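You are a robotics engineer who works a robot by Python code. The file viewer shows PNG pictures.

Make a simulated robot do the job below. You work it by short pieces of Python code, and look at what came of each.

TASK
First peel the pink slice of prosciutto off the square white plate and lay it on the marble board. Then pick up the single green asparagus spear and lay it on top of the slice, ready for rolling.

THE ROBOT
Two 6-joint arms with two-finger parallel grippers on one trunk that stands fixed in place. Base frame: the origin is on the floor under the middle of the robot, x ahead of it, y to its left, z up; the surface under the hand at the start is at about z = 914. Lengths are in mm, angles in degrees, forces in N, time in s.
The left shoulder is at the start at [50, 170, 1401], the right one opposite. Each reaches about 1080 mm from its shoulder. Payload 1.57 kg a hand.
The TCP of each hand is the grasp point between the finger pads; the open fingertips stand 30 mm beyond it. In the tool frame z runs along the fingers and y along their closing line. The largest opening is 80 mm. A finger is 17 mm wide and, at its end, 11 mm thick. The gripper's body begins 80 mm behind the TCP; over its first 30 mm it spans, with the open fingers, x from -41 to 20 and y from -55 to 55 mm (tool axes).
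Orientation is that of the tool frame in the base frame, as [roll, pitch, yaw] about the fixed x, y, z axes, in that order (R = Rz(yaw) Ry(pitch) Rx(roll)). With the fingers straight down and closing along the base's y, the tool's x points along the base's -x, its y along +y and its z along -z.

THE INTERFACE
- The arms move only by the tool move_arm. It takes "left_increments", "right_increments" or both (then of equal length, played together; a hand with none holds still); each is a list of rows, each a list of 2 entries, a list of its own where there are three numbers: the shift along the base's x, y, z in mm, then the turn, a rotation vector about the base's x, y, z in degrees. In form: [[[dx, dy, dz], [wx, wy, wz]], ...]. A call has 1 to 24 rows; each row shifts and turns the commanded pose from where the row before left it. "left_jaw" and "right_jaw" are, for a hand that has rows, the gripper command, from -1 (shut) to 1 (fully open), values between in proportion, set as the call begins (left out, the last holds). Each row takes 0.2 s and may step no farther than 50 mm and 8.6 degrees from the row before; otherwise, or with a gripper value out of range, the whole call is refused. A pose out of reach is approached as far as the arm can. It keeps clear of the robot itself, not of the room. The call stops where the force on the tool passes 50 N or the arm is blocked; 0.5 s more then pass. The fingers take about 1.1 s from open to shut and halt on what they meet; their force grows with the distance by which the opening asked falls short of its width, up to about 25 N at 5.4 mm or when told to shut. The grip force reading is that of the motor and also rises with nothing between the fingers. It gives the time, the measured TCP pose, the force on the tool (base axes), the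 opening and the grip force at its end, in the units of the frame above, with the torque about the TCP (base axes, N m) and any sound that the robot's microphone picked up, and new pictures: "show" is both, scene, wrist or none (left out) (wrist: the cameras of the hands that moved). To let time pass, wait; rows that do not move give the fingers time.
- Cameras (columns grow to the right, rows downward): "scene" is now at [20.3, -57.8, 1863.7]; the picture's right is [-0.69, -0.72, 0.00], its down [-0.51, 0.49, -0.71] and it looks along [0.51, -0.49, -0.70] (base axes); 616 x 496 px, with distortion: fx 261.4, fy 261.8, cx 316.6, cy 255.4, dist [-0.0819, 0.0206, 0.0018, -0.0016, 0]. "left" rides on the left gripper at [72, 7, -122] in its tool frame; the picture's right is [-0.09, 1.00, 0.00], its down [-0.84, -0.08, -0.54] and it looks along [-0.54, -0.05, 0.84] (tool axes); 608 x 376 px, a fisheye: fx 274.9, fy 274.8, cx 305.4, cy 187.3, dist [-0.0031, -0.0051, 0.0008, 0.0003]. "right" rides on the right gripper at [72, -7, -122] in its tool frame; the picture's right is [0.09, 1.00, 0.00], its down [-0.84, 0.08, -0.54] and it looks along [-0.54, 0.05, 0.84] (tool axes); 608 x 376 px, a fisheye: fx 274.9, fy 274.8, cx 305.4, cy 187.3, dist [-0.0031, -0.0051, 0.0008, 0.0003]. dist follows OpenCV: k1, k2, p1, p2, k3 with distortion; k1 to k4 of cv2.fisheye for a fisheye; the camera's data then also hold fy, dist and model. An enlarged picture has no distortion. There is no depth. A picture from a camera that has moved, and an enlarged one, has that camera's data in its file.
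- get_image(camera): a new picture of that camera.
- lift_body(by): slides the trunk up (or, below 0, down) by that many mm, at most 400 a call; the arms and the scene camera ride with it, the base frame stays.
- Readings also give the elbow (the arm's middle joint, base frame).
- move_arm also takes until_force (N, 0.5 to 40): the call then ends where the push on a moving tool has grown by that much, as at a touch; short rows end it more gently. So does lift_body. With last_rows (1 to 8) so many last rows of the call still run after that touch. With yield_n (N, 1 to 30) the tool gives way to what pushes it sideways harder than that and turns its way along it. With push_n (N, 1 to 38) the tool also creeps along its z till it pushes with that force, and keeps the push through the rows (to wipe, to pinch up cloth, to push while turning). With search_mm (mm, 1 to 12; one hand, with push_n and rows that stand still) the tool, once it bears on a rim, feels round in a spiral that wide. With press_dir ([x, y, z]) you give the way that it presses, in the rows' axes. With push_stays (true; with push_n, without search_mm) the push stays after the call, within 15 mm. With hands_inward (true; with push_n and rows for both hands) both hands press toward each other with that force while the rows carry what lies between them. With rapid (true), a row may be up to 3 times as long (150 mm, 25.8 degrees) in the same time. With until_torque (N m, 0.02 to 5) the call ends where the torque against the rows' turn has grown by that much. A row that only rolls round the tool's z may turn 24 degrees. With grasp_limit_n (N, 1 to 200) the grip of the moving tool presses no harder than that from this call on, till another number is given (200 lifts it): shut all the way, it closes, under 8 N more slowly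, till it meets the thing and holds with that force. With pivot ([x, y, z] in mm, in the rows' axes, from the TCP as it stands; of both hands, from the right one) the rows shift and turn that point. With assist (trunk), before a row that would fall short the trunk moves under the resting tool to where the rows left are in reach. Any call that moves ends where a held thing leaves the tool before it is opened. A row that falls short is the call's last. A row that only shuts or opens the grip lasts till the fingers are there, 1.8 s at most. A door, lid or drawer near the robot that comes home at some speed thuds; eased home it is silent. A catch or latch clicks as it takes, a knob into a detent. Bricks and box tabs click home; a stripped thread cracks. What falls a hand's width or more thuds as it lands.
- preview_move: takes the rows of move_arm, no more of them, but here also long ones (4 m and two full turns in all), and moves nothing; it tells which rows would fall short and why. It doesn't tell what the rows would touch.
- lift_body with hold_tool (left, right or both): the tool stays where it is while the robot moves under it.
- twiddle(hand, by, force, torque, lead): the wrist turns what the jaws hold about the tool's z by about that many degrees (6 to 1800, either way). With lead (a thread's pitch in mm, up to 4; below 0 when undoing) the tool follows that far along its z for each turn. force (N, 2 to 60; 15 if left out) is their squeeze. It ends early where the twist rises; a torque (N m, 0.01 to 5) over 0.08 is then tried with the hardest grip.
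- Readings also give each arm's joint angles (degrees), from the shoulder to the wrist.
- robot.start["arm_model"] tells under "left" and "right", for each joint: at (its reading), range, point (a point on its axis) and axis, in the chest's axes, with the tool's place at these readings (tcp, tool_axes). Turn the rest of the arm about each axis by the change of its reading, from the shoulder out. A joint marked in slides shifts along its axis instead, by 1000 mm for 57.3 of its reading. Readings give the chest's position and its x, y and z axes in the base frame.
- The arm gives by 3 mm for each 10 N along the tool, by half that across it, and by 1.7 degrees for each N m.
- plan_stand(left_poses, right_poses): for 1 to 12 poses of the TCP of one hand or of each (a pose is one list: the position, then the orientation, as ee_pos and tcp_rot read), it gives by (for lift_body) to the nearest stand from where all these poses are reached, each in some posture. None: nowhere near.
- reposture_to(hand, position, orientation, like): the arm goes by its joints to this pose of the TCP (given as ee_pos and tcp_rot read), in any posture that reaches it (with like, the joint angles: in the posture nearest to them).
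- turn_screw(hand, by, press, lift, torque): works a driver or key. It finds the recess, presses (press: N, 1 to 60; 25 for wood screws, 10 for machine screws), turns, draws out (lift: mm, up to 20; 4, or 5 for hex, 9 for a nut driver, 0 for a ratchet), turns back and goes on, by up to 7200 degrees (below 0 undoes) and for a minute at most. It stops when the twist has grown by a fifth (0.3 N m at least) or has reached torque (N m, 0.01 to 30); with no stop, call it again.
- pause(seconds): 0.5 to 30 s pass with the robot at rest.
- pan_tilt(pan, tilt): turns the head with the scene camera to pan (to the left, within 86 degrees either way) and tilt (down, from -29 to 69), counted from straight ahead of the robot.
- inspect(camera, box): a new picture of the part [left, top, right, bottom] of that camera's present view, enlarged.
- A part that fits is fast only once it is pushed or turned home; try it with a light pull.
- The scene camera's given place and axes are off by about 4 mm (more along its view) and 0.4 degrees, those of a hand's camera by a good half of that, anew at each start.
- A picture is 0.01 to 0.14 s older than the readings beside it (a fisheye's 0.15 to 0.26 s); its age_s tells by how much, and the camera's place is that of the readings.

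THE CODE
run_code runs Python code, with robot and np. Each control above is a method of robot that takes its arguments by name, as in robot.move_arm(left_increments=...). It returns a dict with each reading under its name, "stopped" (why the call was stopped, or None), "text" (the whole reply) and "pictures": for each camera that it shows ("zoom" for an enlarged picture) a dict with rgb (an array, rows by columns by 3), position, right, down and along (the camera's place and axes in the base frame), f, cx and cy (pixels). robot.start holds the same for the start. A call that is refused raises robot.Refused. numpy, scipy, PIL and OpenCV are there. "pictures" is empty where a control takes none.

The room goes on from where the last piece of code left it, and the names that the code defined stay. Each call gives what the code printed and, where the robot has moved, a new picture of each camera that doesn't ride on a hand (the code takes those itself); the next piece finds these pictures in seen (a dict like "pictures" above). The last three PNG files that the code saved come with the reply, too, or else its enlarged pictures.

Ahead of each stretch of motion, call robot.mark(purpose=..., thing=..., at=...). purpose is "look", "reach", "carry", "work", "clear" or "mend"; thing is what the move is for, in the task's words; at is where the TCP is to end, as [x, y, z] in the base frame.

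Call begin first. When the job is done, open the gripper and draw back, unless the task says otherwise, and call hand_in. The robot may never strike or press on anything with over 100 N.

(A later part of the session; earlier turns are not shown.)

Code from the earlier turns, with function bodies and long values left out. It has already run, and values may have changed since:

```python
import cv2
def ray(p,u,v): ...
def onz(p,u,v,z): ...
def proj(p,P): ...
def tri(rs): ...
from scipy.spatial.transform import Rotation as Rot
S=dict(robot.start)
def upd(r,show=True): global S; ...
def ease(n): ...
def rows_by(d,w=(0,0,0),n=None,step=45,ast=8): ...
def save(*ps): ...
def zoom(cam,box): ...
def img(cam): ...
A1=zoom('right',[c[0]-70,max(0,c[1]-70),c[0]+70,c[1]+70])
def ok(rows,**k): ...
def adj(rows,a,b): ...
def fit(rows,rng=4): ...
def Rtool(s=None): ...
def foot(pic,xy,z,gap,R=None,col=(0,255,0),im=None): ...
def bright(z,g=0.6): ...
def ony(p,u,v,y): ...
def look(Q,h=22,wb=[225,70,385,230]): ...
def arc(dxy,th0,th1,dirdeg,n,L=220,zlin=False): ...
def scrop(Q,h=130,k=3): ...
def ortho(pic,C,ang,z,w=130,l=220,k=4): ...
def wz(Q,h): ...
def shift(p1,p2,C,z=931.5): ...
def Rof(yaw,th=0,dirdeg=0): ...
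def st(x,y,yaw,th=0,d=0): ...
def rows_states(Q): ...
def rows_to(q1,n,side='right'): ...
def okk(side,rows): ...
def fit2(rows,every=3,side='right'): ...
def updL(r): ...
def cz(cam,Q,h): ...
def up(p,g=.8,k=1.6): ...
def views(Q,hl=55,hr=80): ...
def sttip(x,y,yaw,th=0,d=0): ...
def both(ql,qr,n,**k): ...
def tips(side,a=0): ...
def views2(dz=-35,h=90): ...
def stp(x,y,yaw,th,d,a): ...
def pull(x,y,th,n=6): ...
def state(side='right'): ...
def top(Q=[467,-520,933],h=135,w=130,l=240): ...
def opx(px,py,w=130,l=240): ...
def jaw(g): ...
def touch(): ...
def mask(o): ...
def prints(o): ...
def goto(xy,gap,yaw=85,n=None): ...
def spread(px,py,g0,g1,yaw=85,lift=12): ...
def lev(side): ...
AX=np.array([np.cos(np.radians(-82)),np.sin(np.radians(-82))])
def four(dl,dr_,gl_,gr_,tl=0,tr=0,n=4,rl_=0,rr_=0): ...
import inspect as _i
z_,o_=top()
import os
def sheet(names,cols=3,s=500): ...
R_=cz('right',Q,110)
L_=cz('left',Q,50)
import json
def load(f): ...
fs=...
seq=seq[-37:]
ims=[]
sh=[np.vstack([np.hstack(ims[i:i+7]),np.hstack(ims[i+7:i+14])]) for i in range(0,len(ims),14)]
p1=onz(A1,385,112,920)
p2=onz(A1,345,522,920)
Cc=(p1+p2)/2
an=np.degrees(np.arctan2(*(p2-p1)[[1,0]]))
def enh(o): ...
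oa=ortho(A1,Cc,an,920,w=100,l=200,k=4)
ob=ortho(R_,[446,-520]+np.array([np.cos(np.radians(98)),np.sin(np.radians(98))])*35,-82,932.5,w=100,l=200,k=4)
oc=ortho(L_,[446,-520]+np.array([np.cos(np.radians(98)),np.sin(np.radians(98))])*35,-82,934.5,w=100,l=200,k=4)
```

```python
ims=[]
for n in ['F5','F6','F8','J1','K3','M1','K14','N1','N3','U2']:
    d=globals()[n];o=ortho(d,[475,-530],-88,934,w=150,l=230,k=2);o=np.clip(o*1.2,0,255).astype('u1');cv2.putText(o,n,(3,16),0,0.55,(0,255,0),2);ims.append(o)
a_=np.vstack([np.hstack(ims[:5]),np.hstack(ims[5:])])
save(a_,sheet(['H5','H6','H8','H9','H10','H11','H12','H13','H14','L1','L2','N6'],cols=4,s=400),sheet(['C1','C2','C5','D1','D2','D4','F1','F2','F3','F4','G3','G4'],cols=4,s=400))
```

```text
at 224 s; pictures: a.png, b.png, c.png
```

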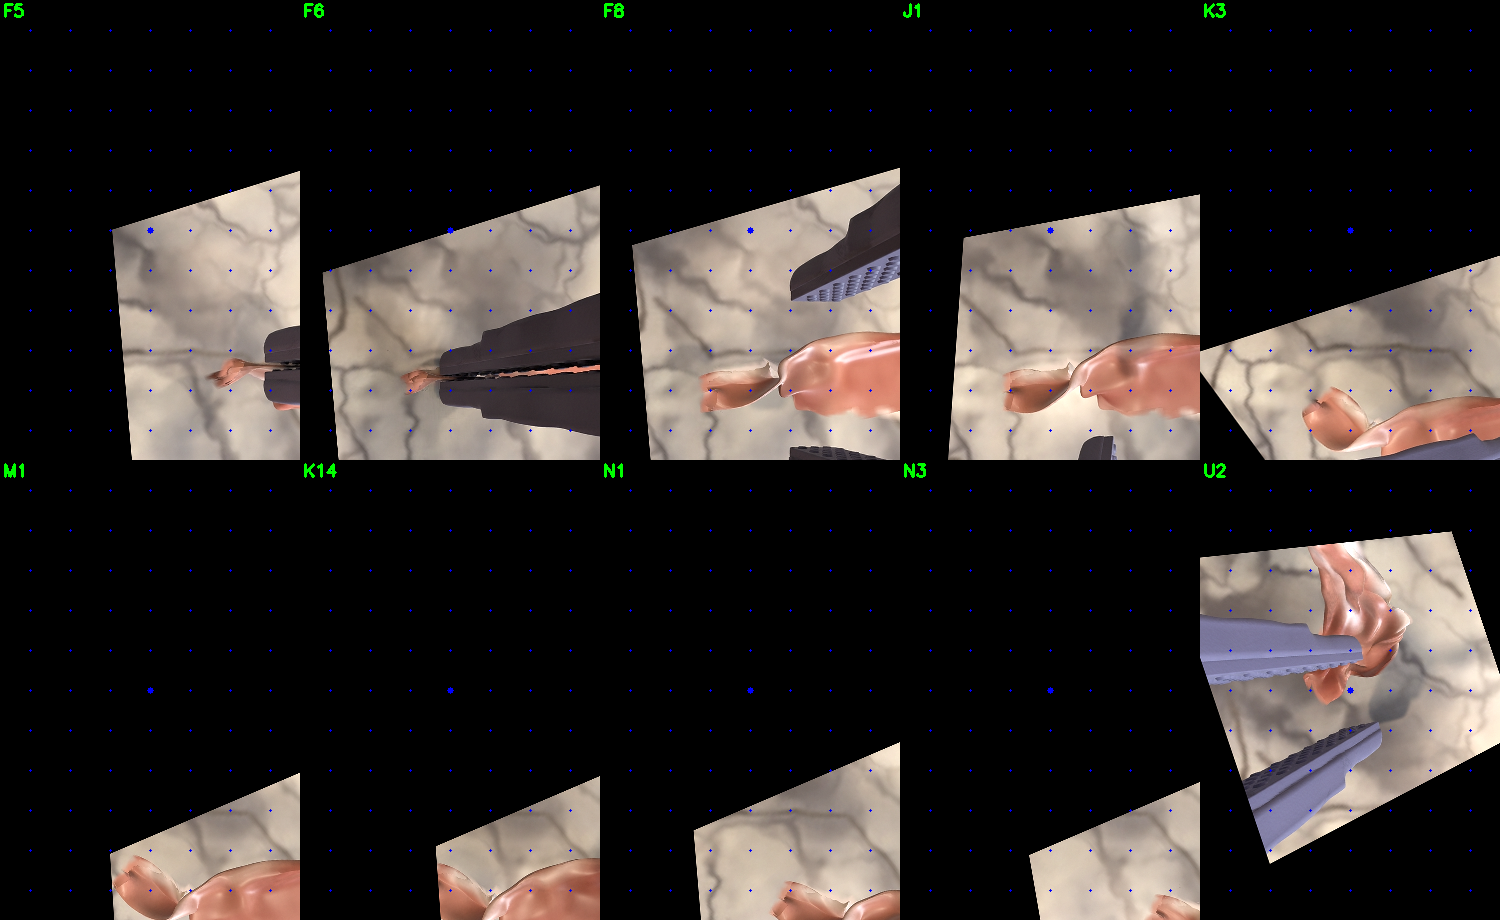

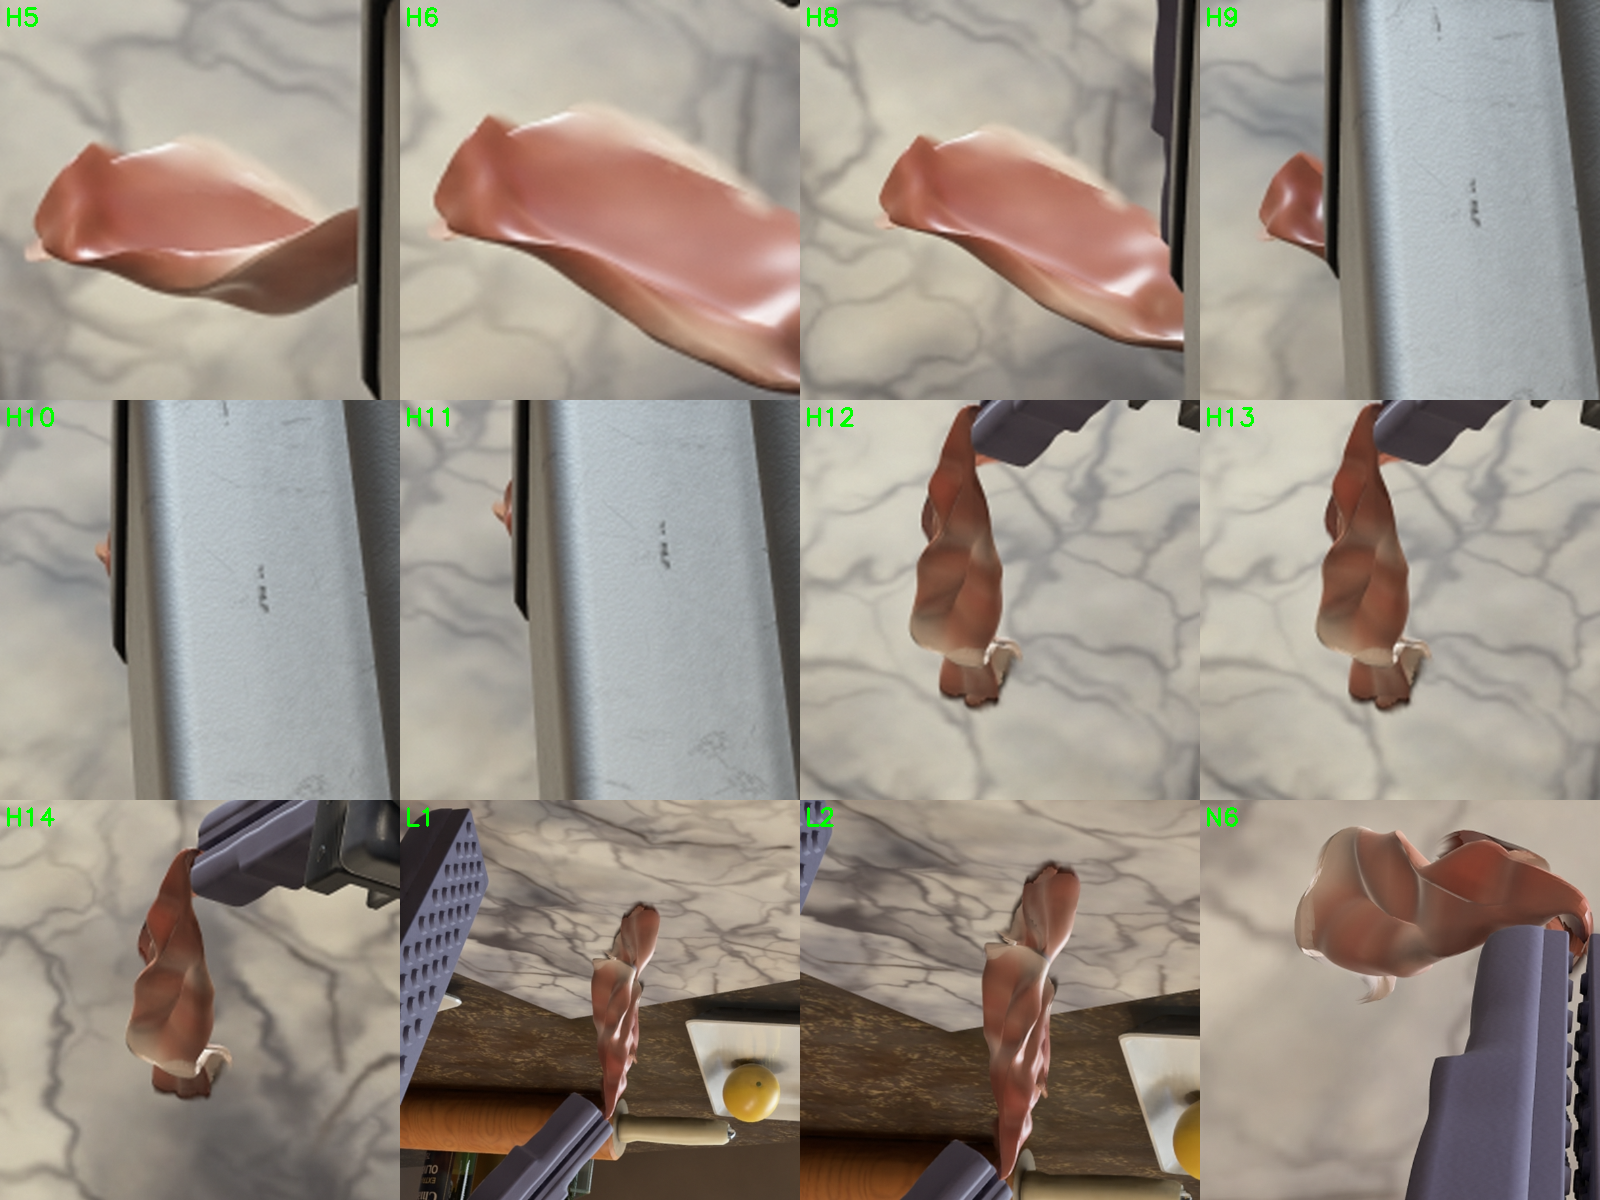

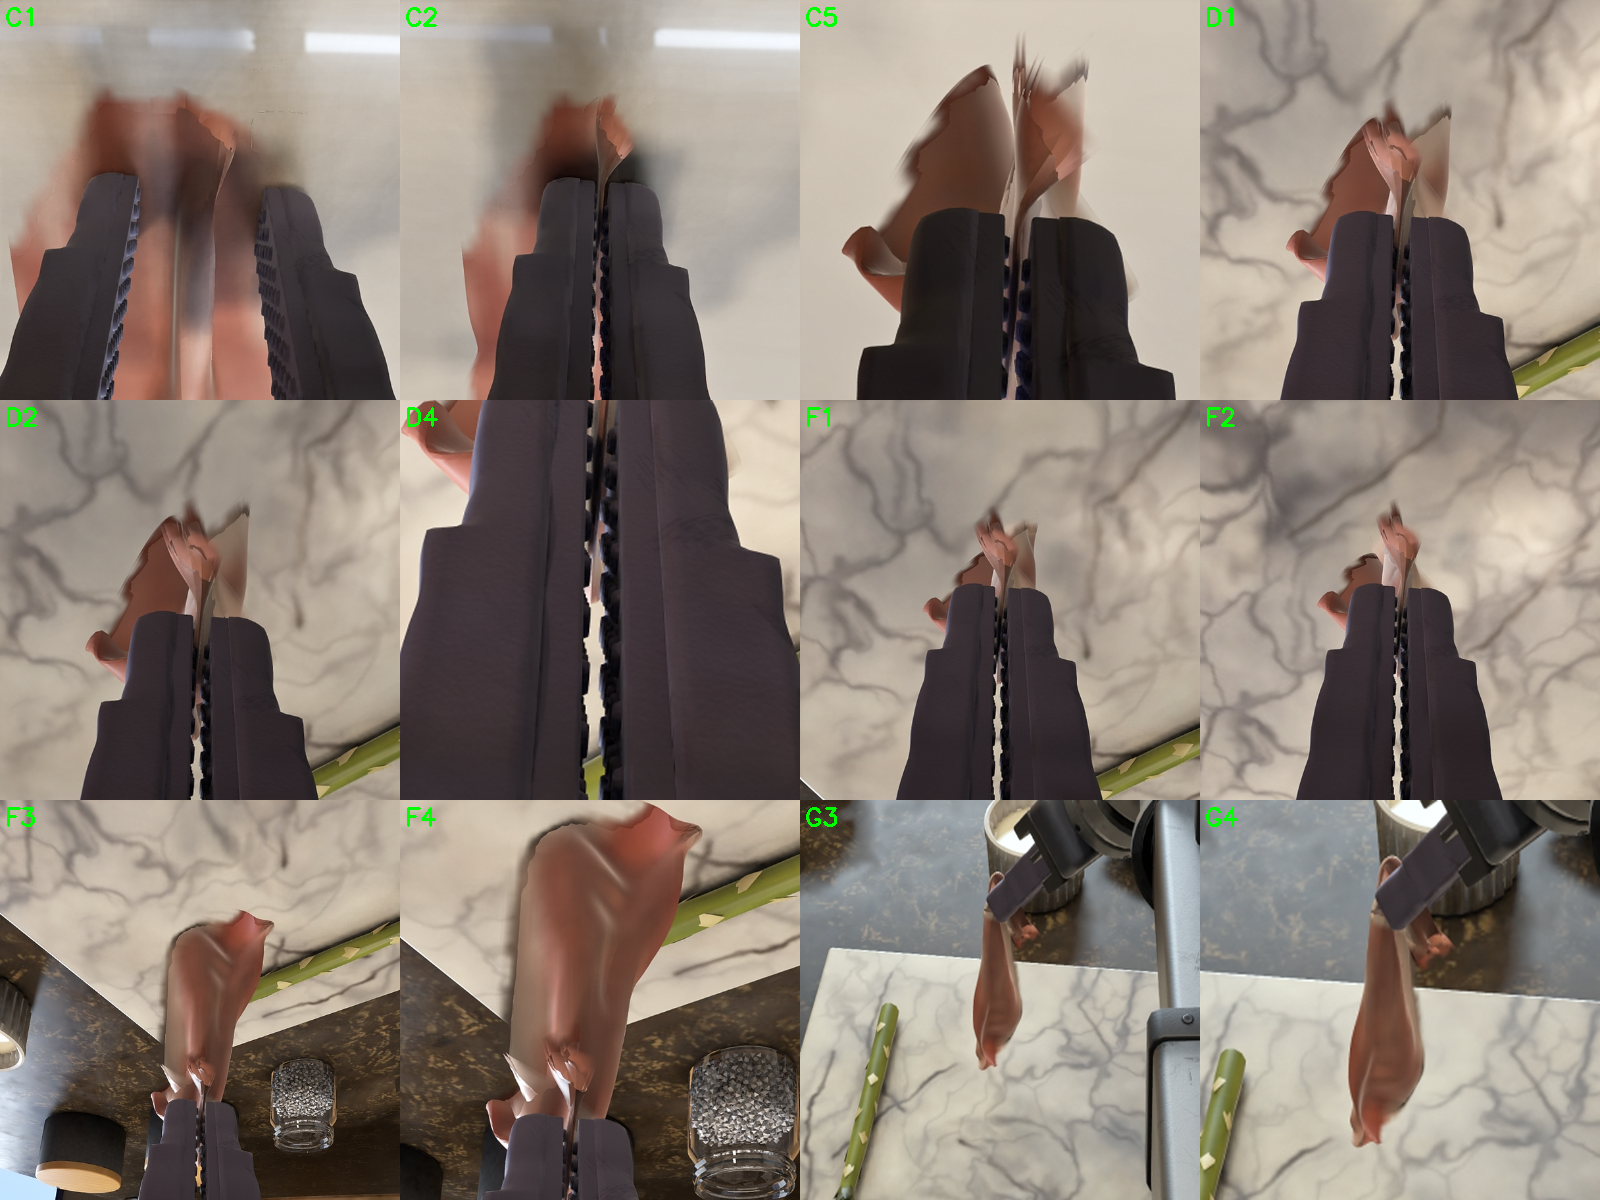

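```python
def sxy(r,d): 
    a=np.radians(-82);return np.array([446,-520])+d*np.array([np.cos(a),np.sin(a)])+r*np.array([-np.sin(a),np.cos(a)])
ps=[cz('right',[*sxy(r,d),933],42) for r,d in ((-22,-35),(22,-35),(-22,5),(22,5),(-15,42),(22,42))]
def gam(p): return np.clip((p['rgb'].astype(float)-40)*1.6,0,255).astype('u1')
save(*[np.hstack([gam(ps[i]),gam(ps[i+1])]) for i in (0,2,4)])
```

```text
at 224 s; pictures: a.png, b.png, c.png
```

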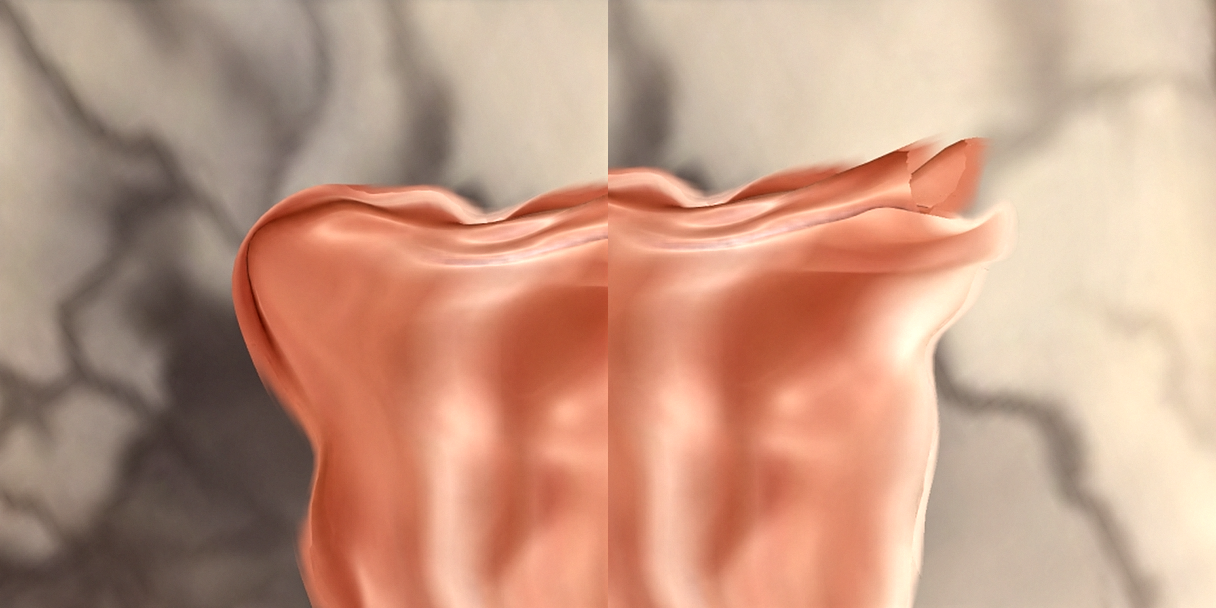

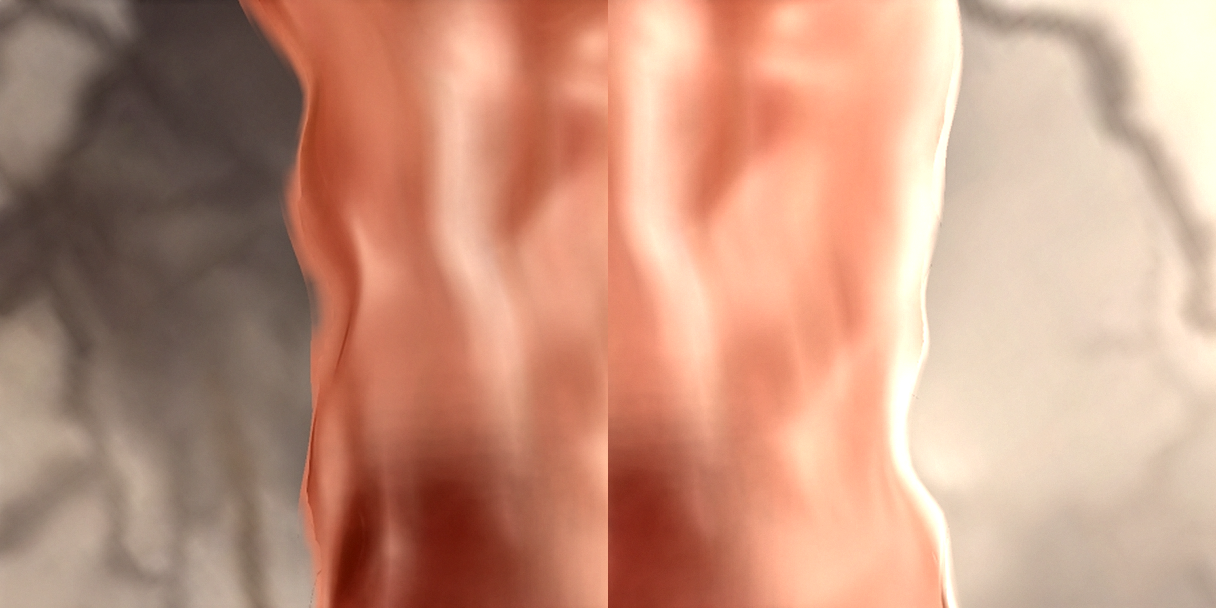

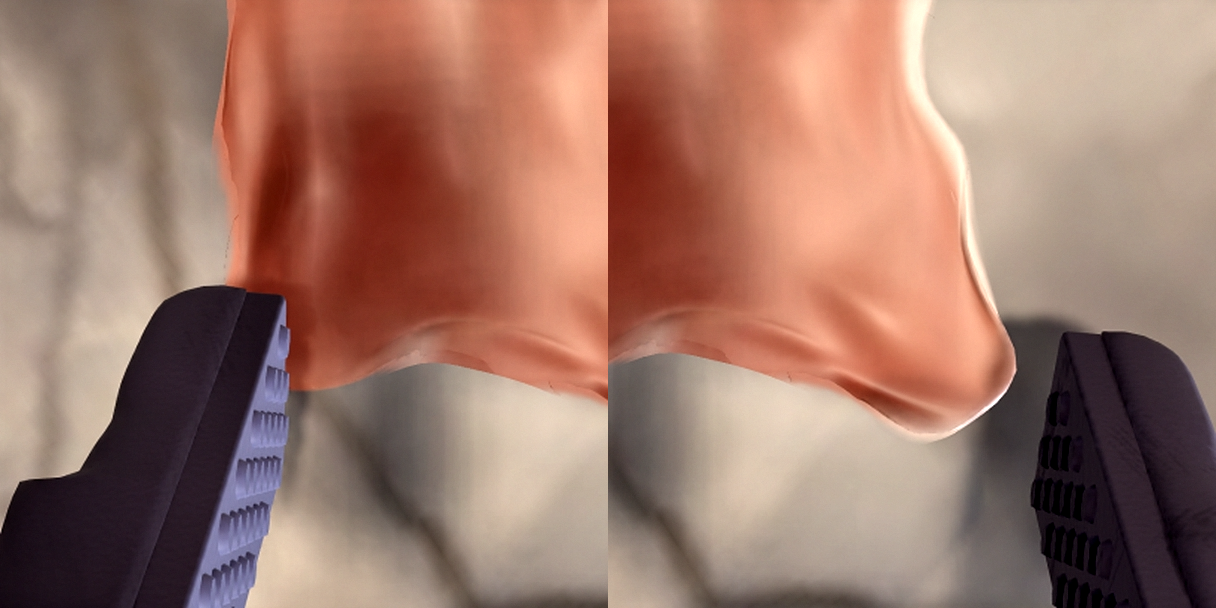

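```python
def view(z=932.7,k=4,w=150,l=230,dc=-20):
    b=cz('right',[*sxy(0,-5),933],150)
    return ortho(b,sxy(0,dc),-82,z,w=w,l=l,k=k)
def pr2(o,k=4,w=150,l=230,dc=-20,sides=(('left',8.5),('right',-8.5))):
    o=o.copy();a=np.radians(-82);u=np.array([np.cos(a),np.sin(a)]);v=np.array([-np.sin(a),np.cos(a)])
    for side,a_ in sides:
        R=Rot.from_euler('xyz',S[side+'_tcp_rot'],degrees=True);g=S[side+'_finger_gap']/2
        for s_ in (-1,1):
            pts=[]
            for y in (g,g+11):
                P=np.array(S[side+'_ee_pos'])+R.apply([a_,s_*y,31]);d=P[:2]-sxy(0,dc)
                pts.append((int((d@v+w/2)*k),int((d@u+l/2)*k)))
            cv2.line(o,pts[0],pts[1],(0,255,0),2)
    return o
def sview(k=4,w=150,l=230,dc=-20):
    c=proj(img('scene'),[*sxy(0,dc),933]);H=zoom('scene',[c[0]-36,c[1]-29,c[0]+36,c[1]+29])
    return ortho(H,sxy(0,dc+3),-82,932.7,w=w,l=l,k=k)
gl=sxy(-0.5,-29);gr=sxy(2,32)
robot.mark(purpose='mend',thing='pink slice of prosciutto',at=[gl[0],gl[1],966])
both(stp(gl[0],gl[1],98,19.7,-82,8.5),stp(gr[0],gr[1],98,20.2,98,-8.5),12,left_jaw=jaw(44),right_jaw=jaw(41))
print(tips('left',8.5),gl,tips('right',-8.5),gr,state('left'),state('right'));lev('left');lev('right')
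V0=ortho(z_,sxy(0,-20),-82,932.7,w=150,l=230)
V1=view();save(np.hstack([pr2(V0),pr2(V1)]))
```

```text
fit [(0, -1.1, 8), (3, 0.8, 7), (6, 0.8, 7), (9, 0.0, 7), (11, -0.8, 7)]
fit [(0, -0.4, 8), (3, 0.8, 7), (6, 0.0, 7), (9, 0.0, 7), (11, -0.4, 8)]
every row is in reach
t 226.2 L pos [518.8, -377.2, 1004.3] rot [-175.8, 27.4, 82.6] F [-0.3, -0.5, -0.5] gap 56.2 gf 0.0 stop None J [-42.0, 0.0, 7.7, 7.8, 25.4, -78.4, -59.0] | R [457.7, -564.4, 992.2] [0.7, -0.9, -0.1] 40.6
left hand out of reach, approached as far as the arm can: row 6 (row 6: the arm can't take that pose from this posture; short by 20.0 mm and 3.0 degrees)
[ 515.8 -383.1  973.8] [ 441.5 -491.4] [ 457.6 -562.1  961.1] [ 452.4 -551.4] [ 518.8 -377.2   81.6   -7.9  -26.6] [ 457.7 -564.4   96.1   -1.9   20. ]
left roll -3.73 F [-0.3 -0.5 -0.5] imbalance N -0.1
right roll 0.19 F [ 0.7 -0.9 -0.1] imbalance N -0.1
at 226 s; pictures: scene, a.png
```

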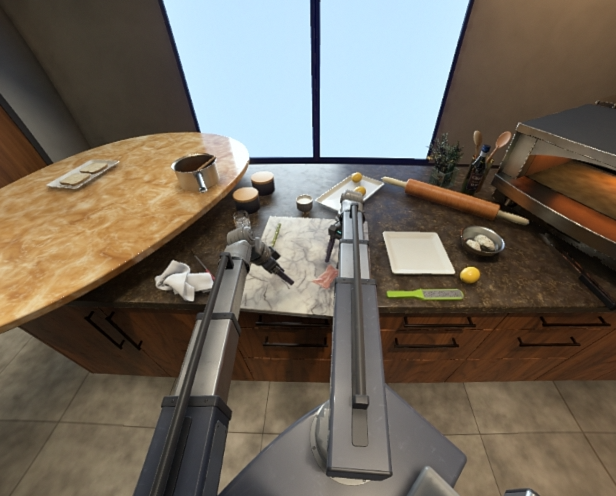

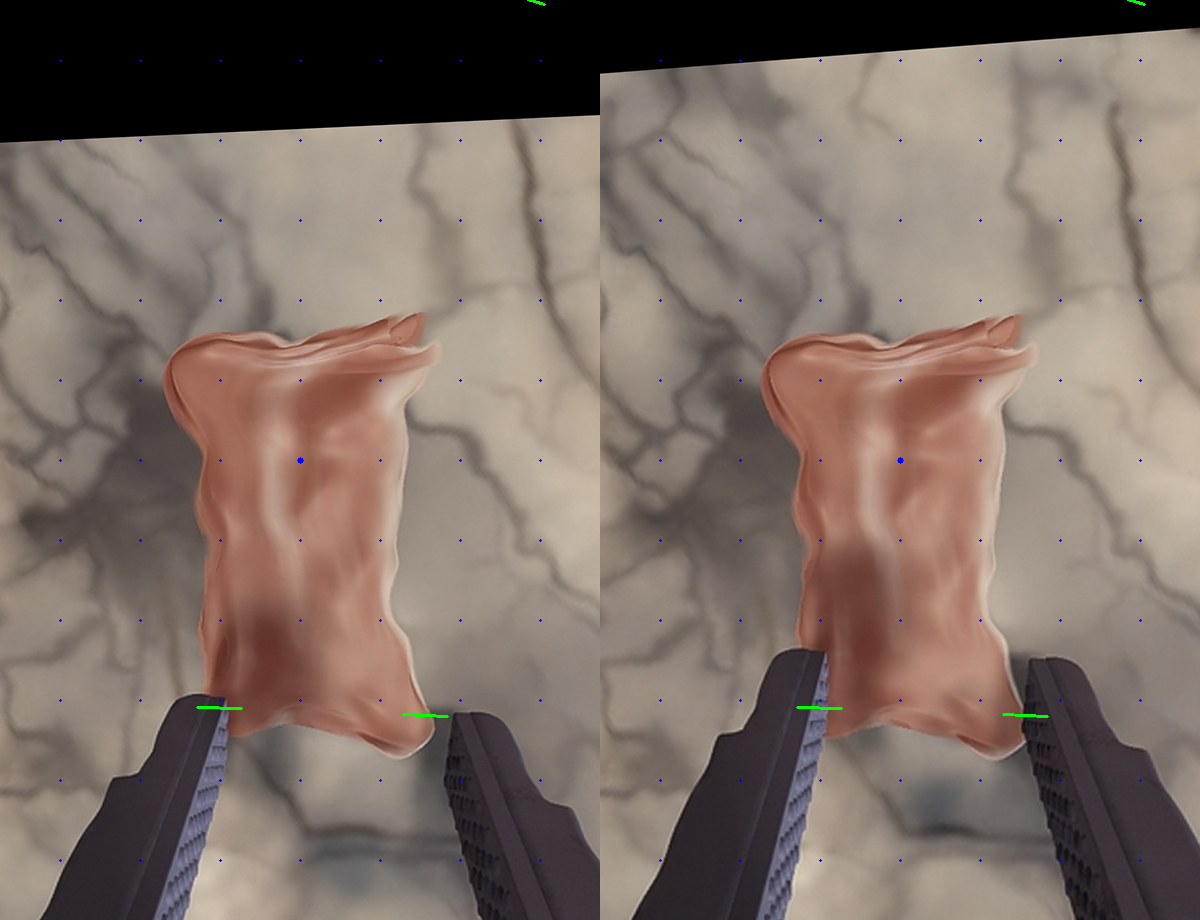

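```python
gr=sxy(1,32);gl=sxy(-1,-29)
both(stp(gl[0],gl[1],98,19.7,-82,8.5),stp(gr[0],gr[1],98,20.2,98,-8.5),10,left_jaw=jaw(44),right_jaw=jaw(41))
print(tips('left',8.5),gl,tips('right',-8.5),gr,state('left'),state('right'));lev('left');lev('right')
V1=view();save(np.hstack([pr2(V0),pr2(V1)]))
```

```text
fit [(0, 0.8, 7), (3, 1.5, 7), (6, 1.5, 7), (9, -0.8, 7)]
fit [(0, -0.4, 8), (3, 0.0, 7), (6, 0.8, 7), (9, -0.4, 10)]
every row is in reach
t 228.8 L pos [441.4, -490.4, 992.4] rot [179.8, 19.9, 98.0] F [-0.2, 0.2, 0.3] gap 44.1 gf 0.0 stop None J [-56.9, 0.0, 8.5, 8.5, 8.6, -72.0, -26.5] | R [449.6, -554.7, 992.3] [0.4, -0.1, -0.6] 40.6
[ 441.8 -492.6  961.3] [ 441.  -491.4] [ 449.2 -552.1  961.2] [ 451.4 -551.5] [ 441.4 -490.4   98.     3.   -19.7] [ 449.6 -554.7   97.9   -2.9   20.4]
left roll 0.19 F [-0.2  0.2  0.3] imbalance N -0.2
right roll -0.09 F [ 0.4 -0.1 -0.6] imbalance N 1.7
at 229 s; pictures: scene, a.png
```

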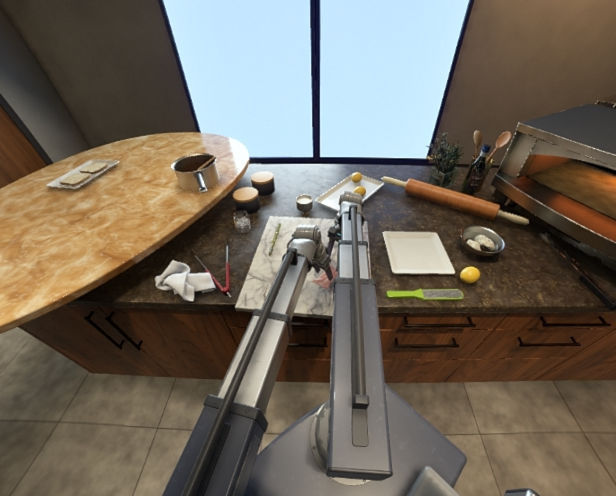

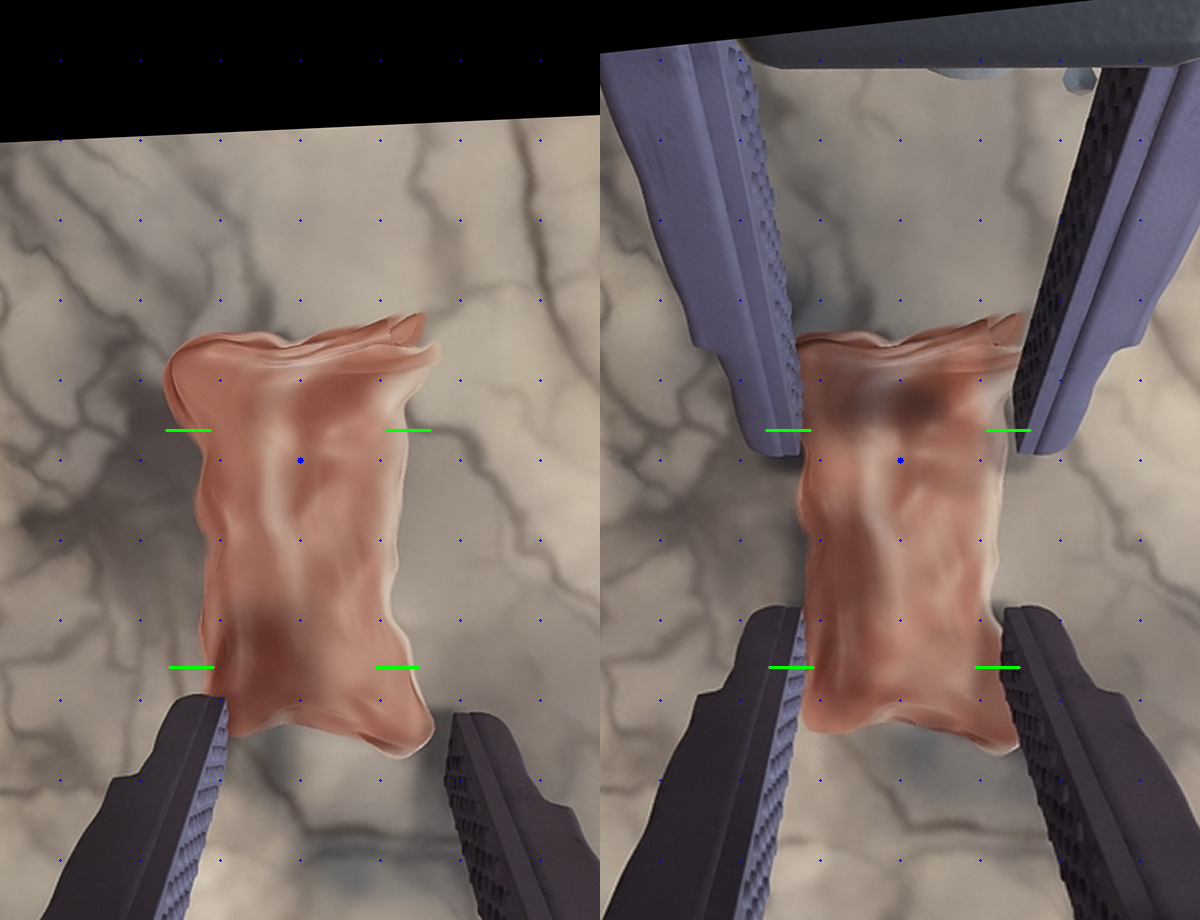

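```python
RT=np.array([-AX[1],AX[0]])
upd(robot.move_arm(right_increments=fit2(rows_by([*(RT*3.2+AX*1),0],n=2))))
updL(robot.lift_body(by=-23))
print(tips('left',8.5),tips('right',-8.5));lev('left');lev('right')
V1=view();save(np.hstack([pr2(V0),pr2(V1)]),scrop([448,-523,935],h=248,k=2))
```

```text
fit [(0, -0.4, 8), (1, -0.4, 8)]
t 229.5 pos [454.3, -555.1, 992.7] rot [-179.9, -20.4, 97.9] F [-0.6, 0.1, -0.8] gap 40.6 gf 0.2 stop None | LF [-0.4, -0.3, 0.7] J [47.9, 0.0, 6.3, 6.3, 11.6, -106.8, 35.9]
t 230.5 L pos [441.9, -488.8, 968.5] rot [179.8, 20.0, 97.9] F [0.1, 0.1, -0.7] gap 44.1 gf 0.0 stop None J [-56.9, 0.0, 8.5, 8.5, 8.7, -71.9, -26.6] | R [454.8, -555.3, 970.0] [-0.2, -0.2, 0.3] 40.6
[ 442.3 -491.   937.4] [ 454.4 -552.7  938.9]
left roll 0.19 F [ 0.1  0.1 -0.7] imbalance N 1.3
right roll -0.09 F [-0.2 -0.2  0.3] imbalance N -0.3
at 230 s; pictures: scene, a.png, b.png
```

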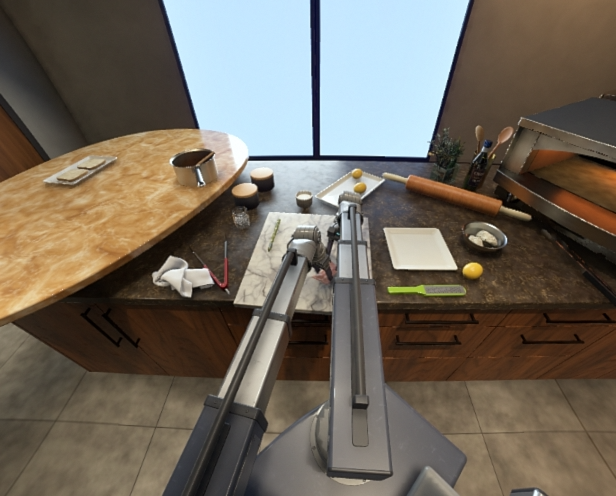

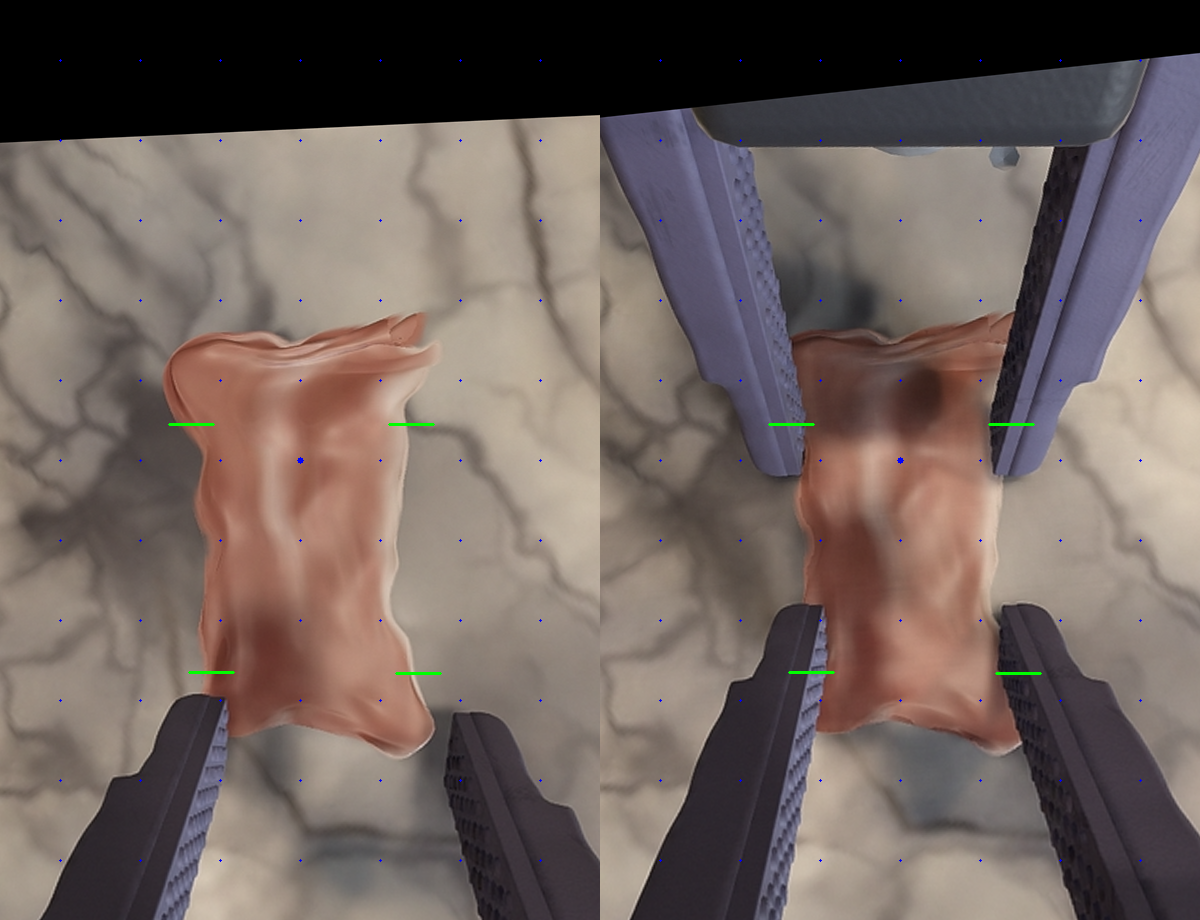

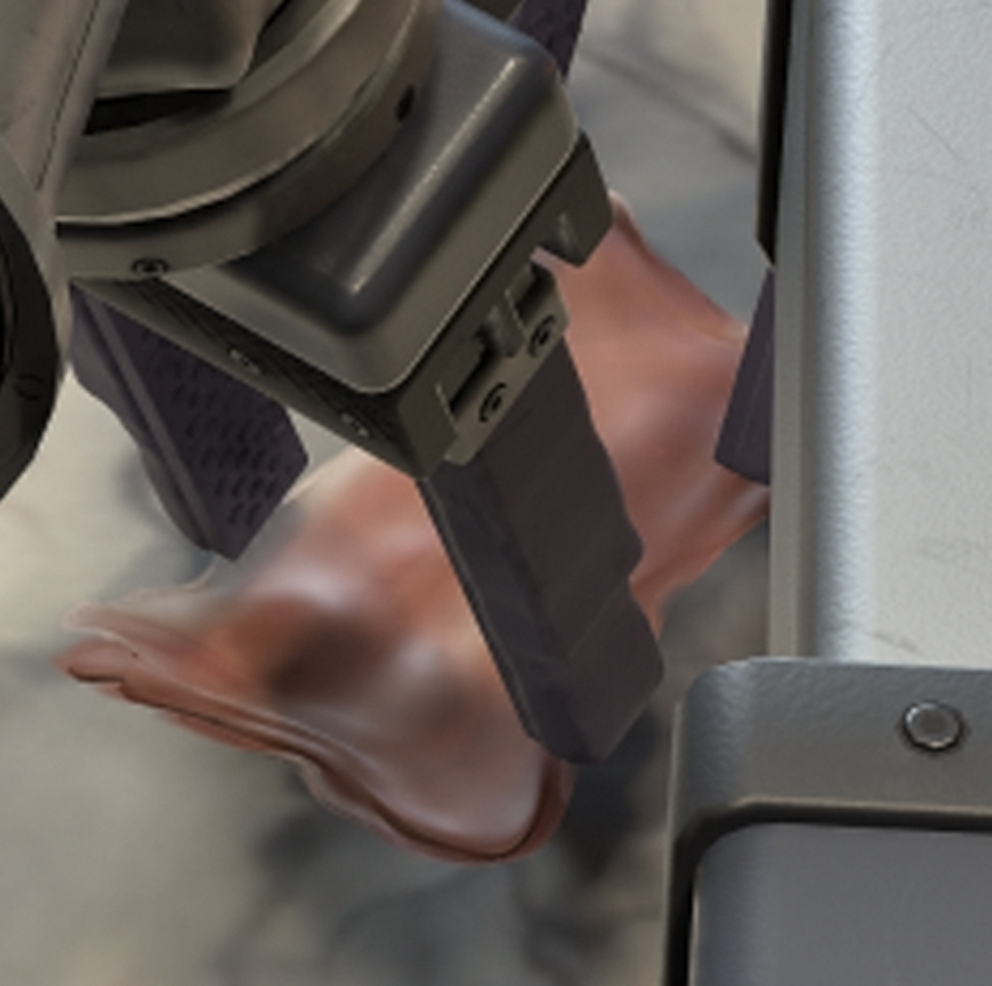

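```python
def adj(dl=(0,0),dr=(0,0),gl_=None,gr_=None,tl=0,tr=0,n=3,rl_=0,rr_=0):
    out={}
    for side,d,t,ro in (('left',dl,tl,rl_),('right',dr,tr,rr_)):
        d=RT*d[0]+AX*d[1]
        q=state(side);a=np.arctan2(q[4],q[3]);ax=np.array([np.sin(a),-np.cos(a),0]);y=np.radians(q[2])
        out[side+'_increments']=fit2(rows_by([*d,220*np.sin(np.radians(np.hypot(q[3],q[4])))*np.radians(t)],ax*t+ro*np.array([np.cos(y),np.sin(y),0]),n=n),side=side)
    if gl_: out['left_jaw']=jaw(gl_)
    if gr_: out['right_jaw']=jaw(gr_)
    updL(robot.move_arm(**out))
def rep():
    print(tips('left',8.5),tips('right',-8.5),'gf',S['left_finger_force'],S['right_finger_force']);lev('left');lev('right')
adj(dr=(-1,0),gl_=40.5,gr_=37.3,tl=0.4,tr=-0.4,n=2);rep()
updL(robot.lift_body(by=-7,until_force=3));rep()
V1=view();save(np.hstack([pr2(V0),pr2(V1)]),scrop([448,-523,935],h=248,k=2))
```

```text
fit [(0, -0.4, 8), (1, 0.0, 9)]
fit [(0, 0.0, 9), (1, 0.0, 9)]
t 231.2 L pos [442.1, -489.1, 968.5] rot [179.8, 20.0, 97.9] F [0.1, -0.3, 0.4] gap 40.0 gf 0.2 stop None J [-56.9, 0.0, 8.5, 8.5, 8.7, -71.9, -26.6] | R [454.0, -554.2, 968.2] [-0.2, 0.0, 0.6] 37.4
[ 442.5 -491.3  937.4] [ 453.6 -552.   937.1] gf 0.2 0.1
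left roll 0.19 F [ 0.1 -0.3  0.4] imbalance N 1.3
right roll -0.09 F [-0.2  0.   0.6] imbalance N 0.7
t 232.2 L pos [440.6, -489.1, 966.5] rot [179.9, 20.0, 97.9] F [0.6, 0.4, 1.7] gap 40.3 gf 0.1 stop the force on the tool changed by as much as was asked; the commanded pose is now the measured one J [-56.9, 0.0, 8.5, 8.5, 8.7, -72.0, -26.6] | R [454.0, -555.2, 965.2] [0.8, -1.8, 9.7] 37.4
[ 441.  -491.3  935.4] [ 453.7 -553.1  934.1] gf 0.1 0.0
left roll 0.09 F [0.6 0.4 1.7] imbalance N 1.3
right roll 0.0 F [ 0.8 -1.8  9.7] imbalance N 0.4
at 232 s; pictures: scene, a.png, b.png
```

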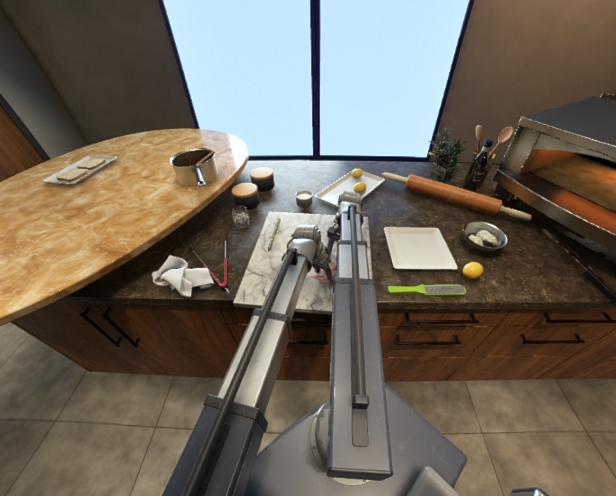

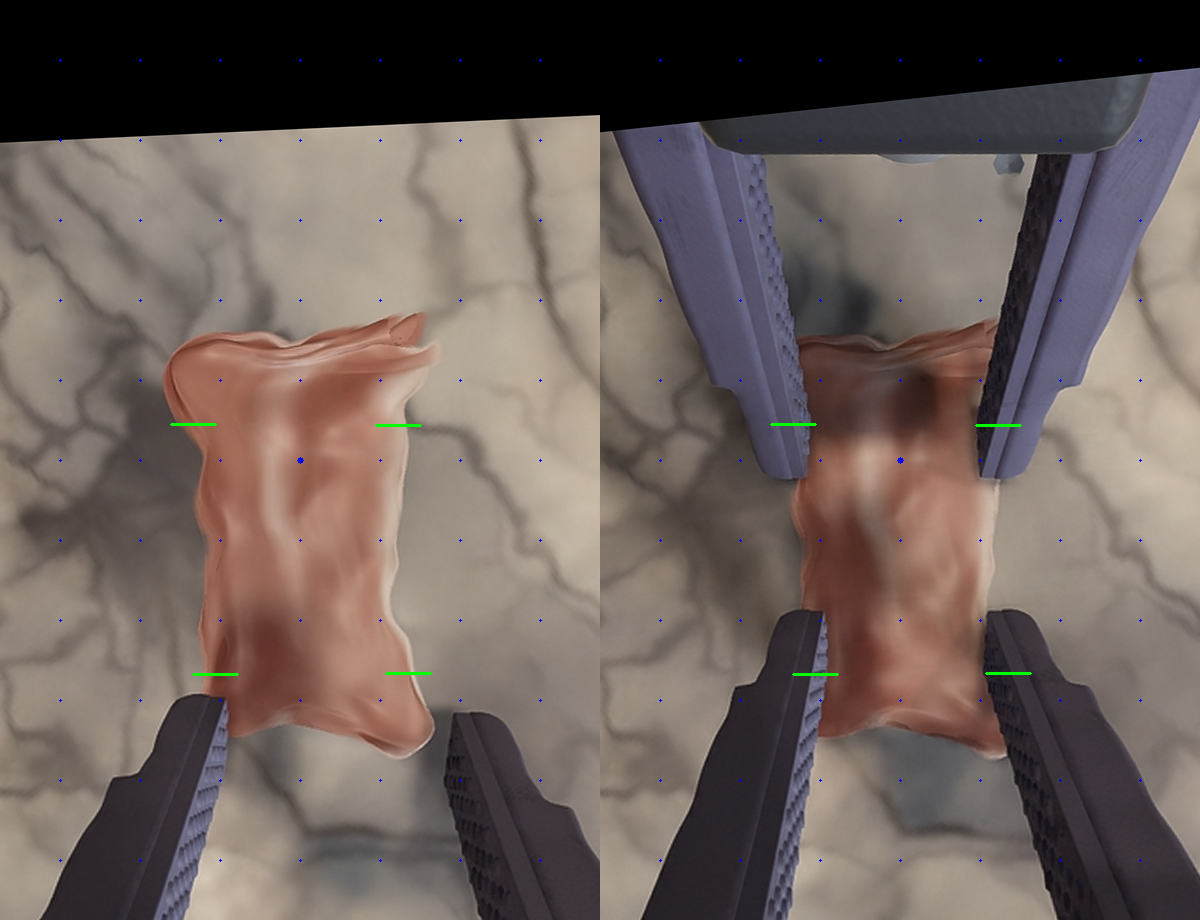

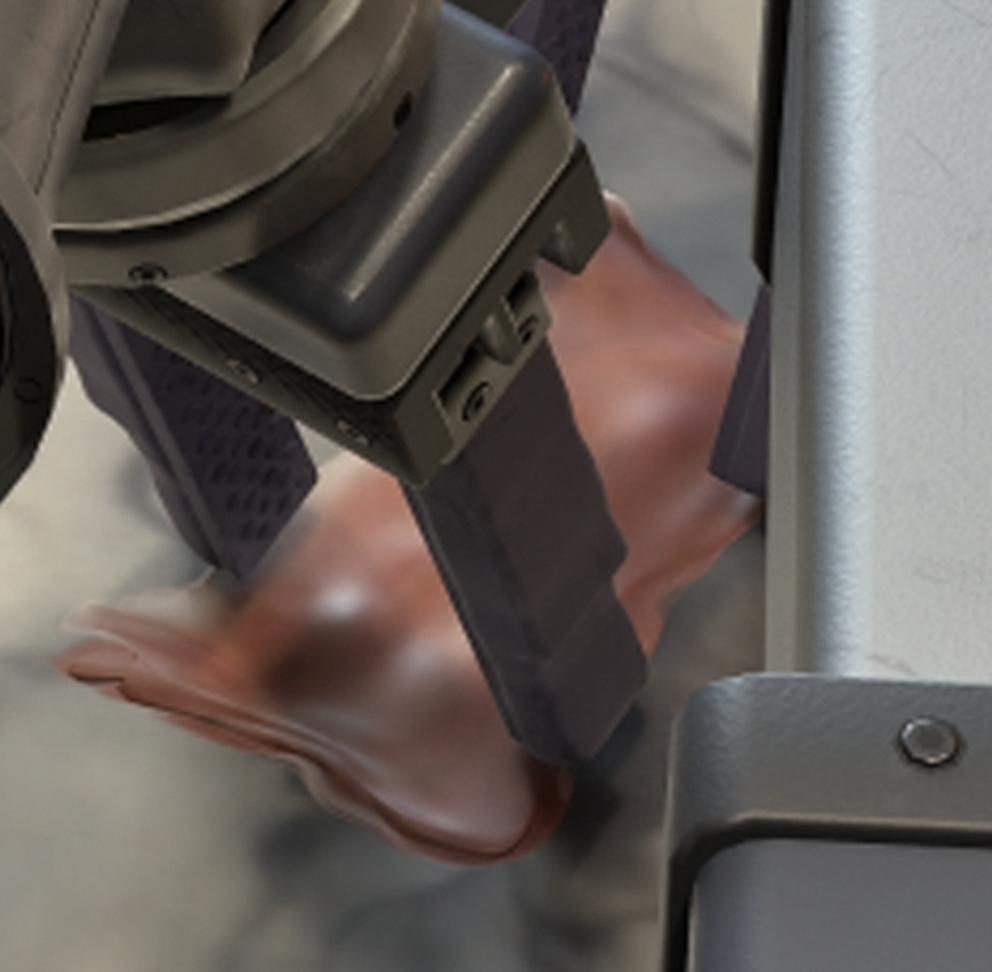

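```python
adj(tl=-0.6,n=2);rep()
if 3<S['left_wrist_force'][2]<20 and 3<S['right_wrist_force'][2]<20:
    adj(gl_=54,gr_=51,n=3);rep()
V2=view();save(np.hstack([pr2(V1),pr2(V2)]),scrop([448,-523,935],h=248,k=2))
```

```text
fit [(0, 0.0, 9), (1, 0.0, 9)]
fit [(0, -0.4, 8), (1, 0.4, 8)]
t 233.1 L pos [442.6, -489.6, 965.6] rot [179.9, 19.4, 98.0] F [0.7, -2.5, 10.8] gap 40.3 gf 0.0 stop None J [-57.0, 0.0, 8.5, 8.6, 8.5, -72.3, -26.4] | R [452.3, -553.1, 965.9] [0.6, 0.3, 1.0] 37.4
[ 442.9 -491.5  934.5] [ 452.  -551.   934.8] gf 0.0 0.1
left roll 0.09 F [ 0.7 -2.5 10.8] imbalance N 2.9
right roll -0.09 F [0.6 0.3 1. ] imbalance N -0.3
at 233 s; pictures: scene, a.png, b.png
```

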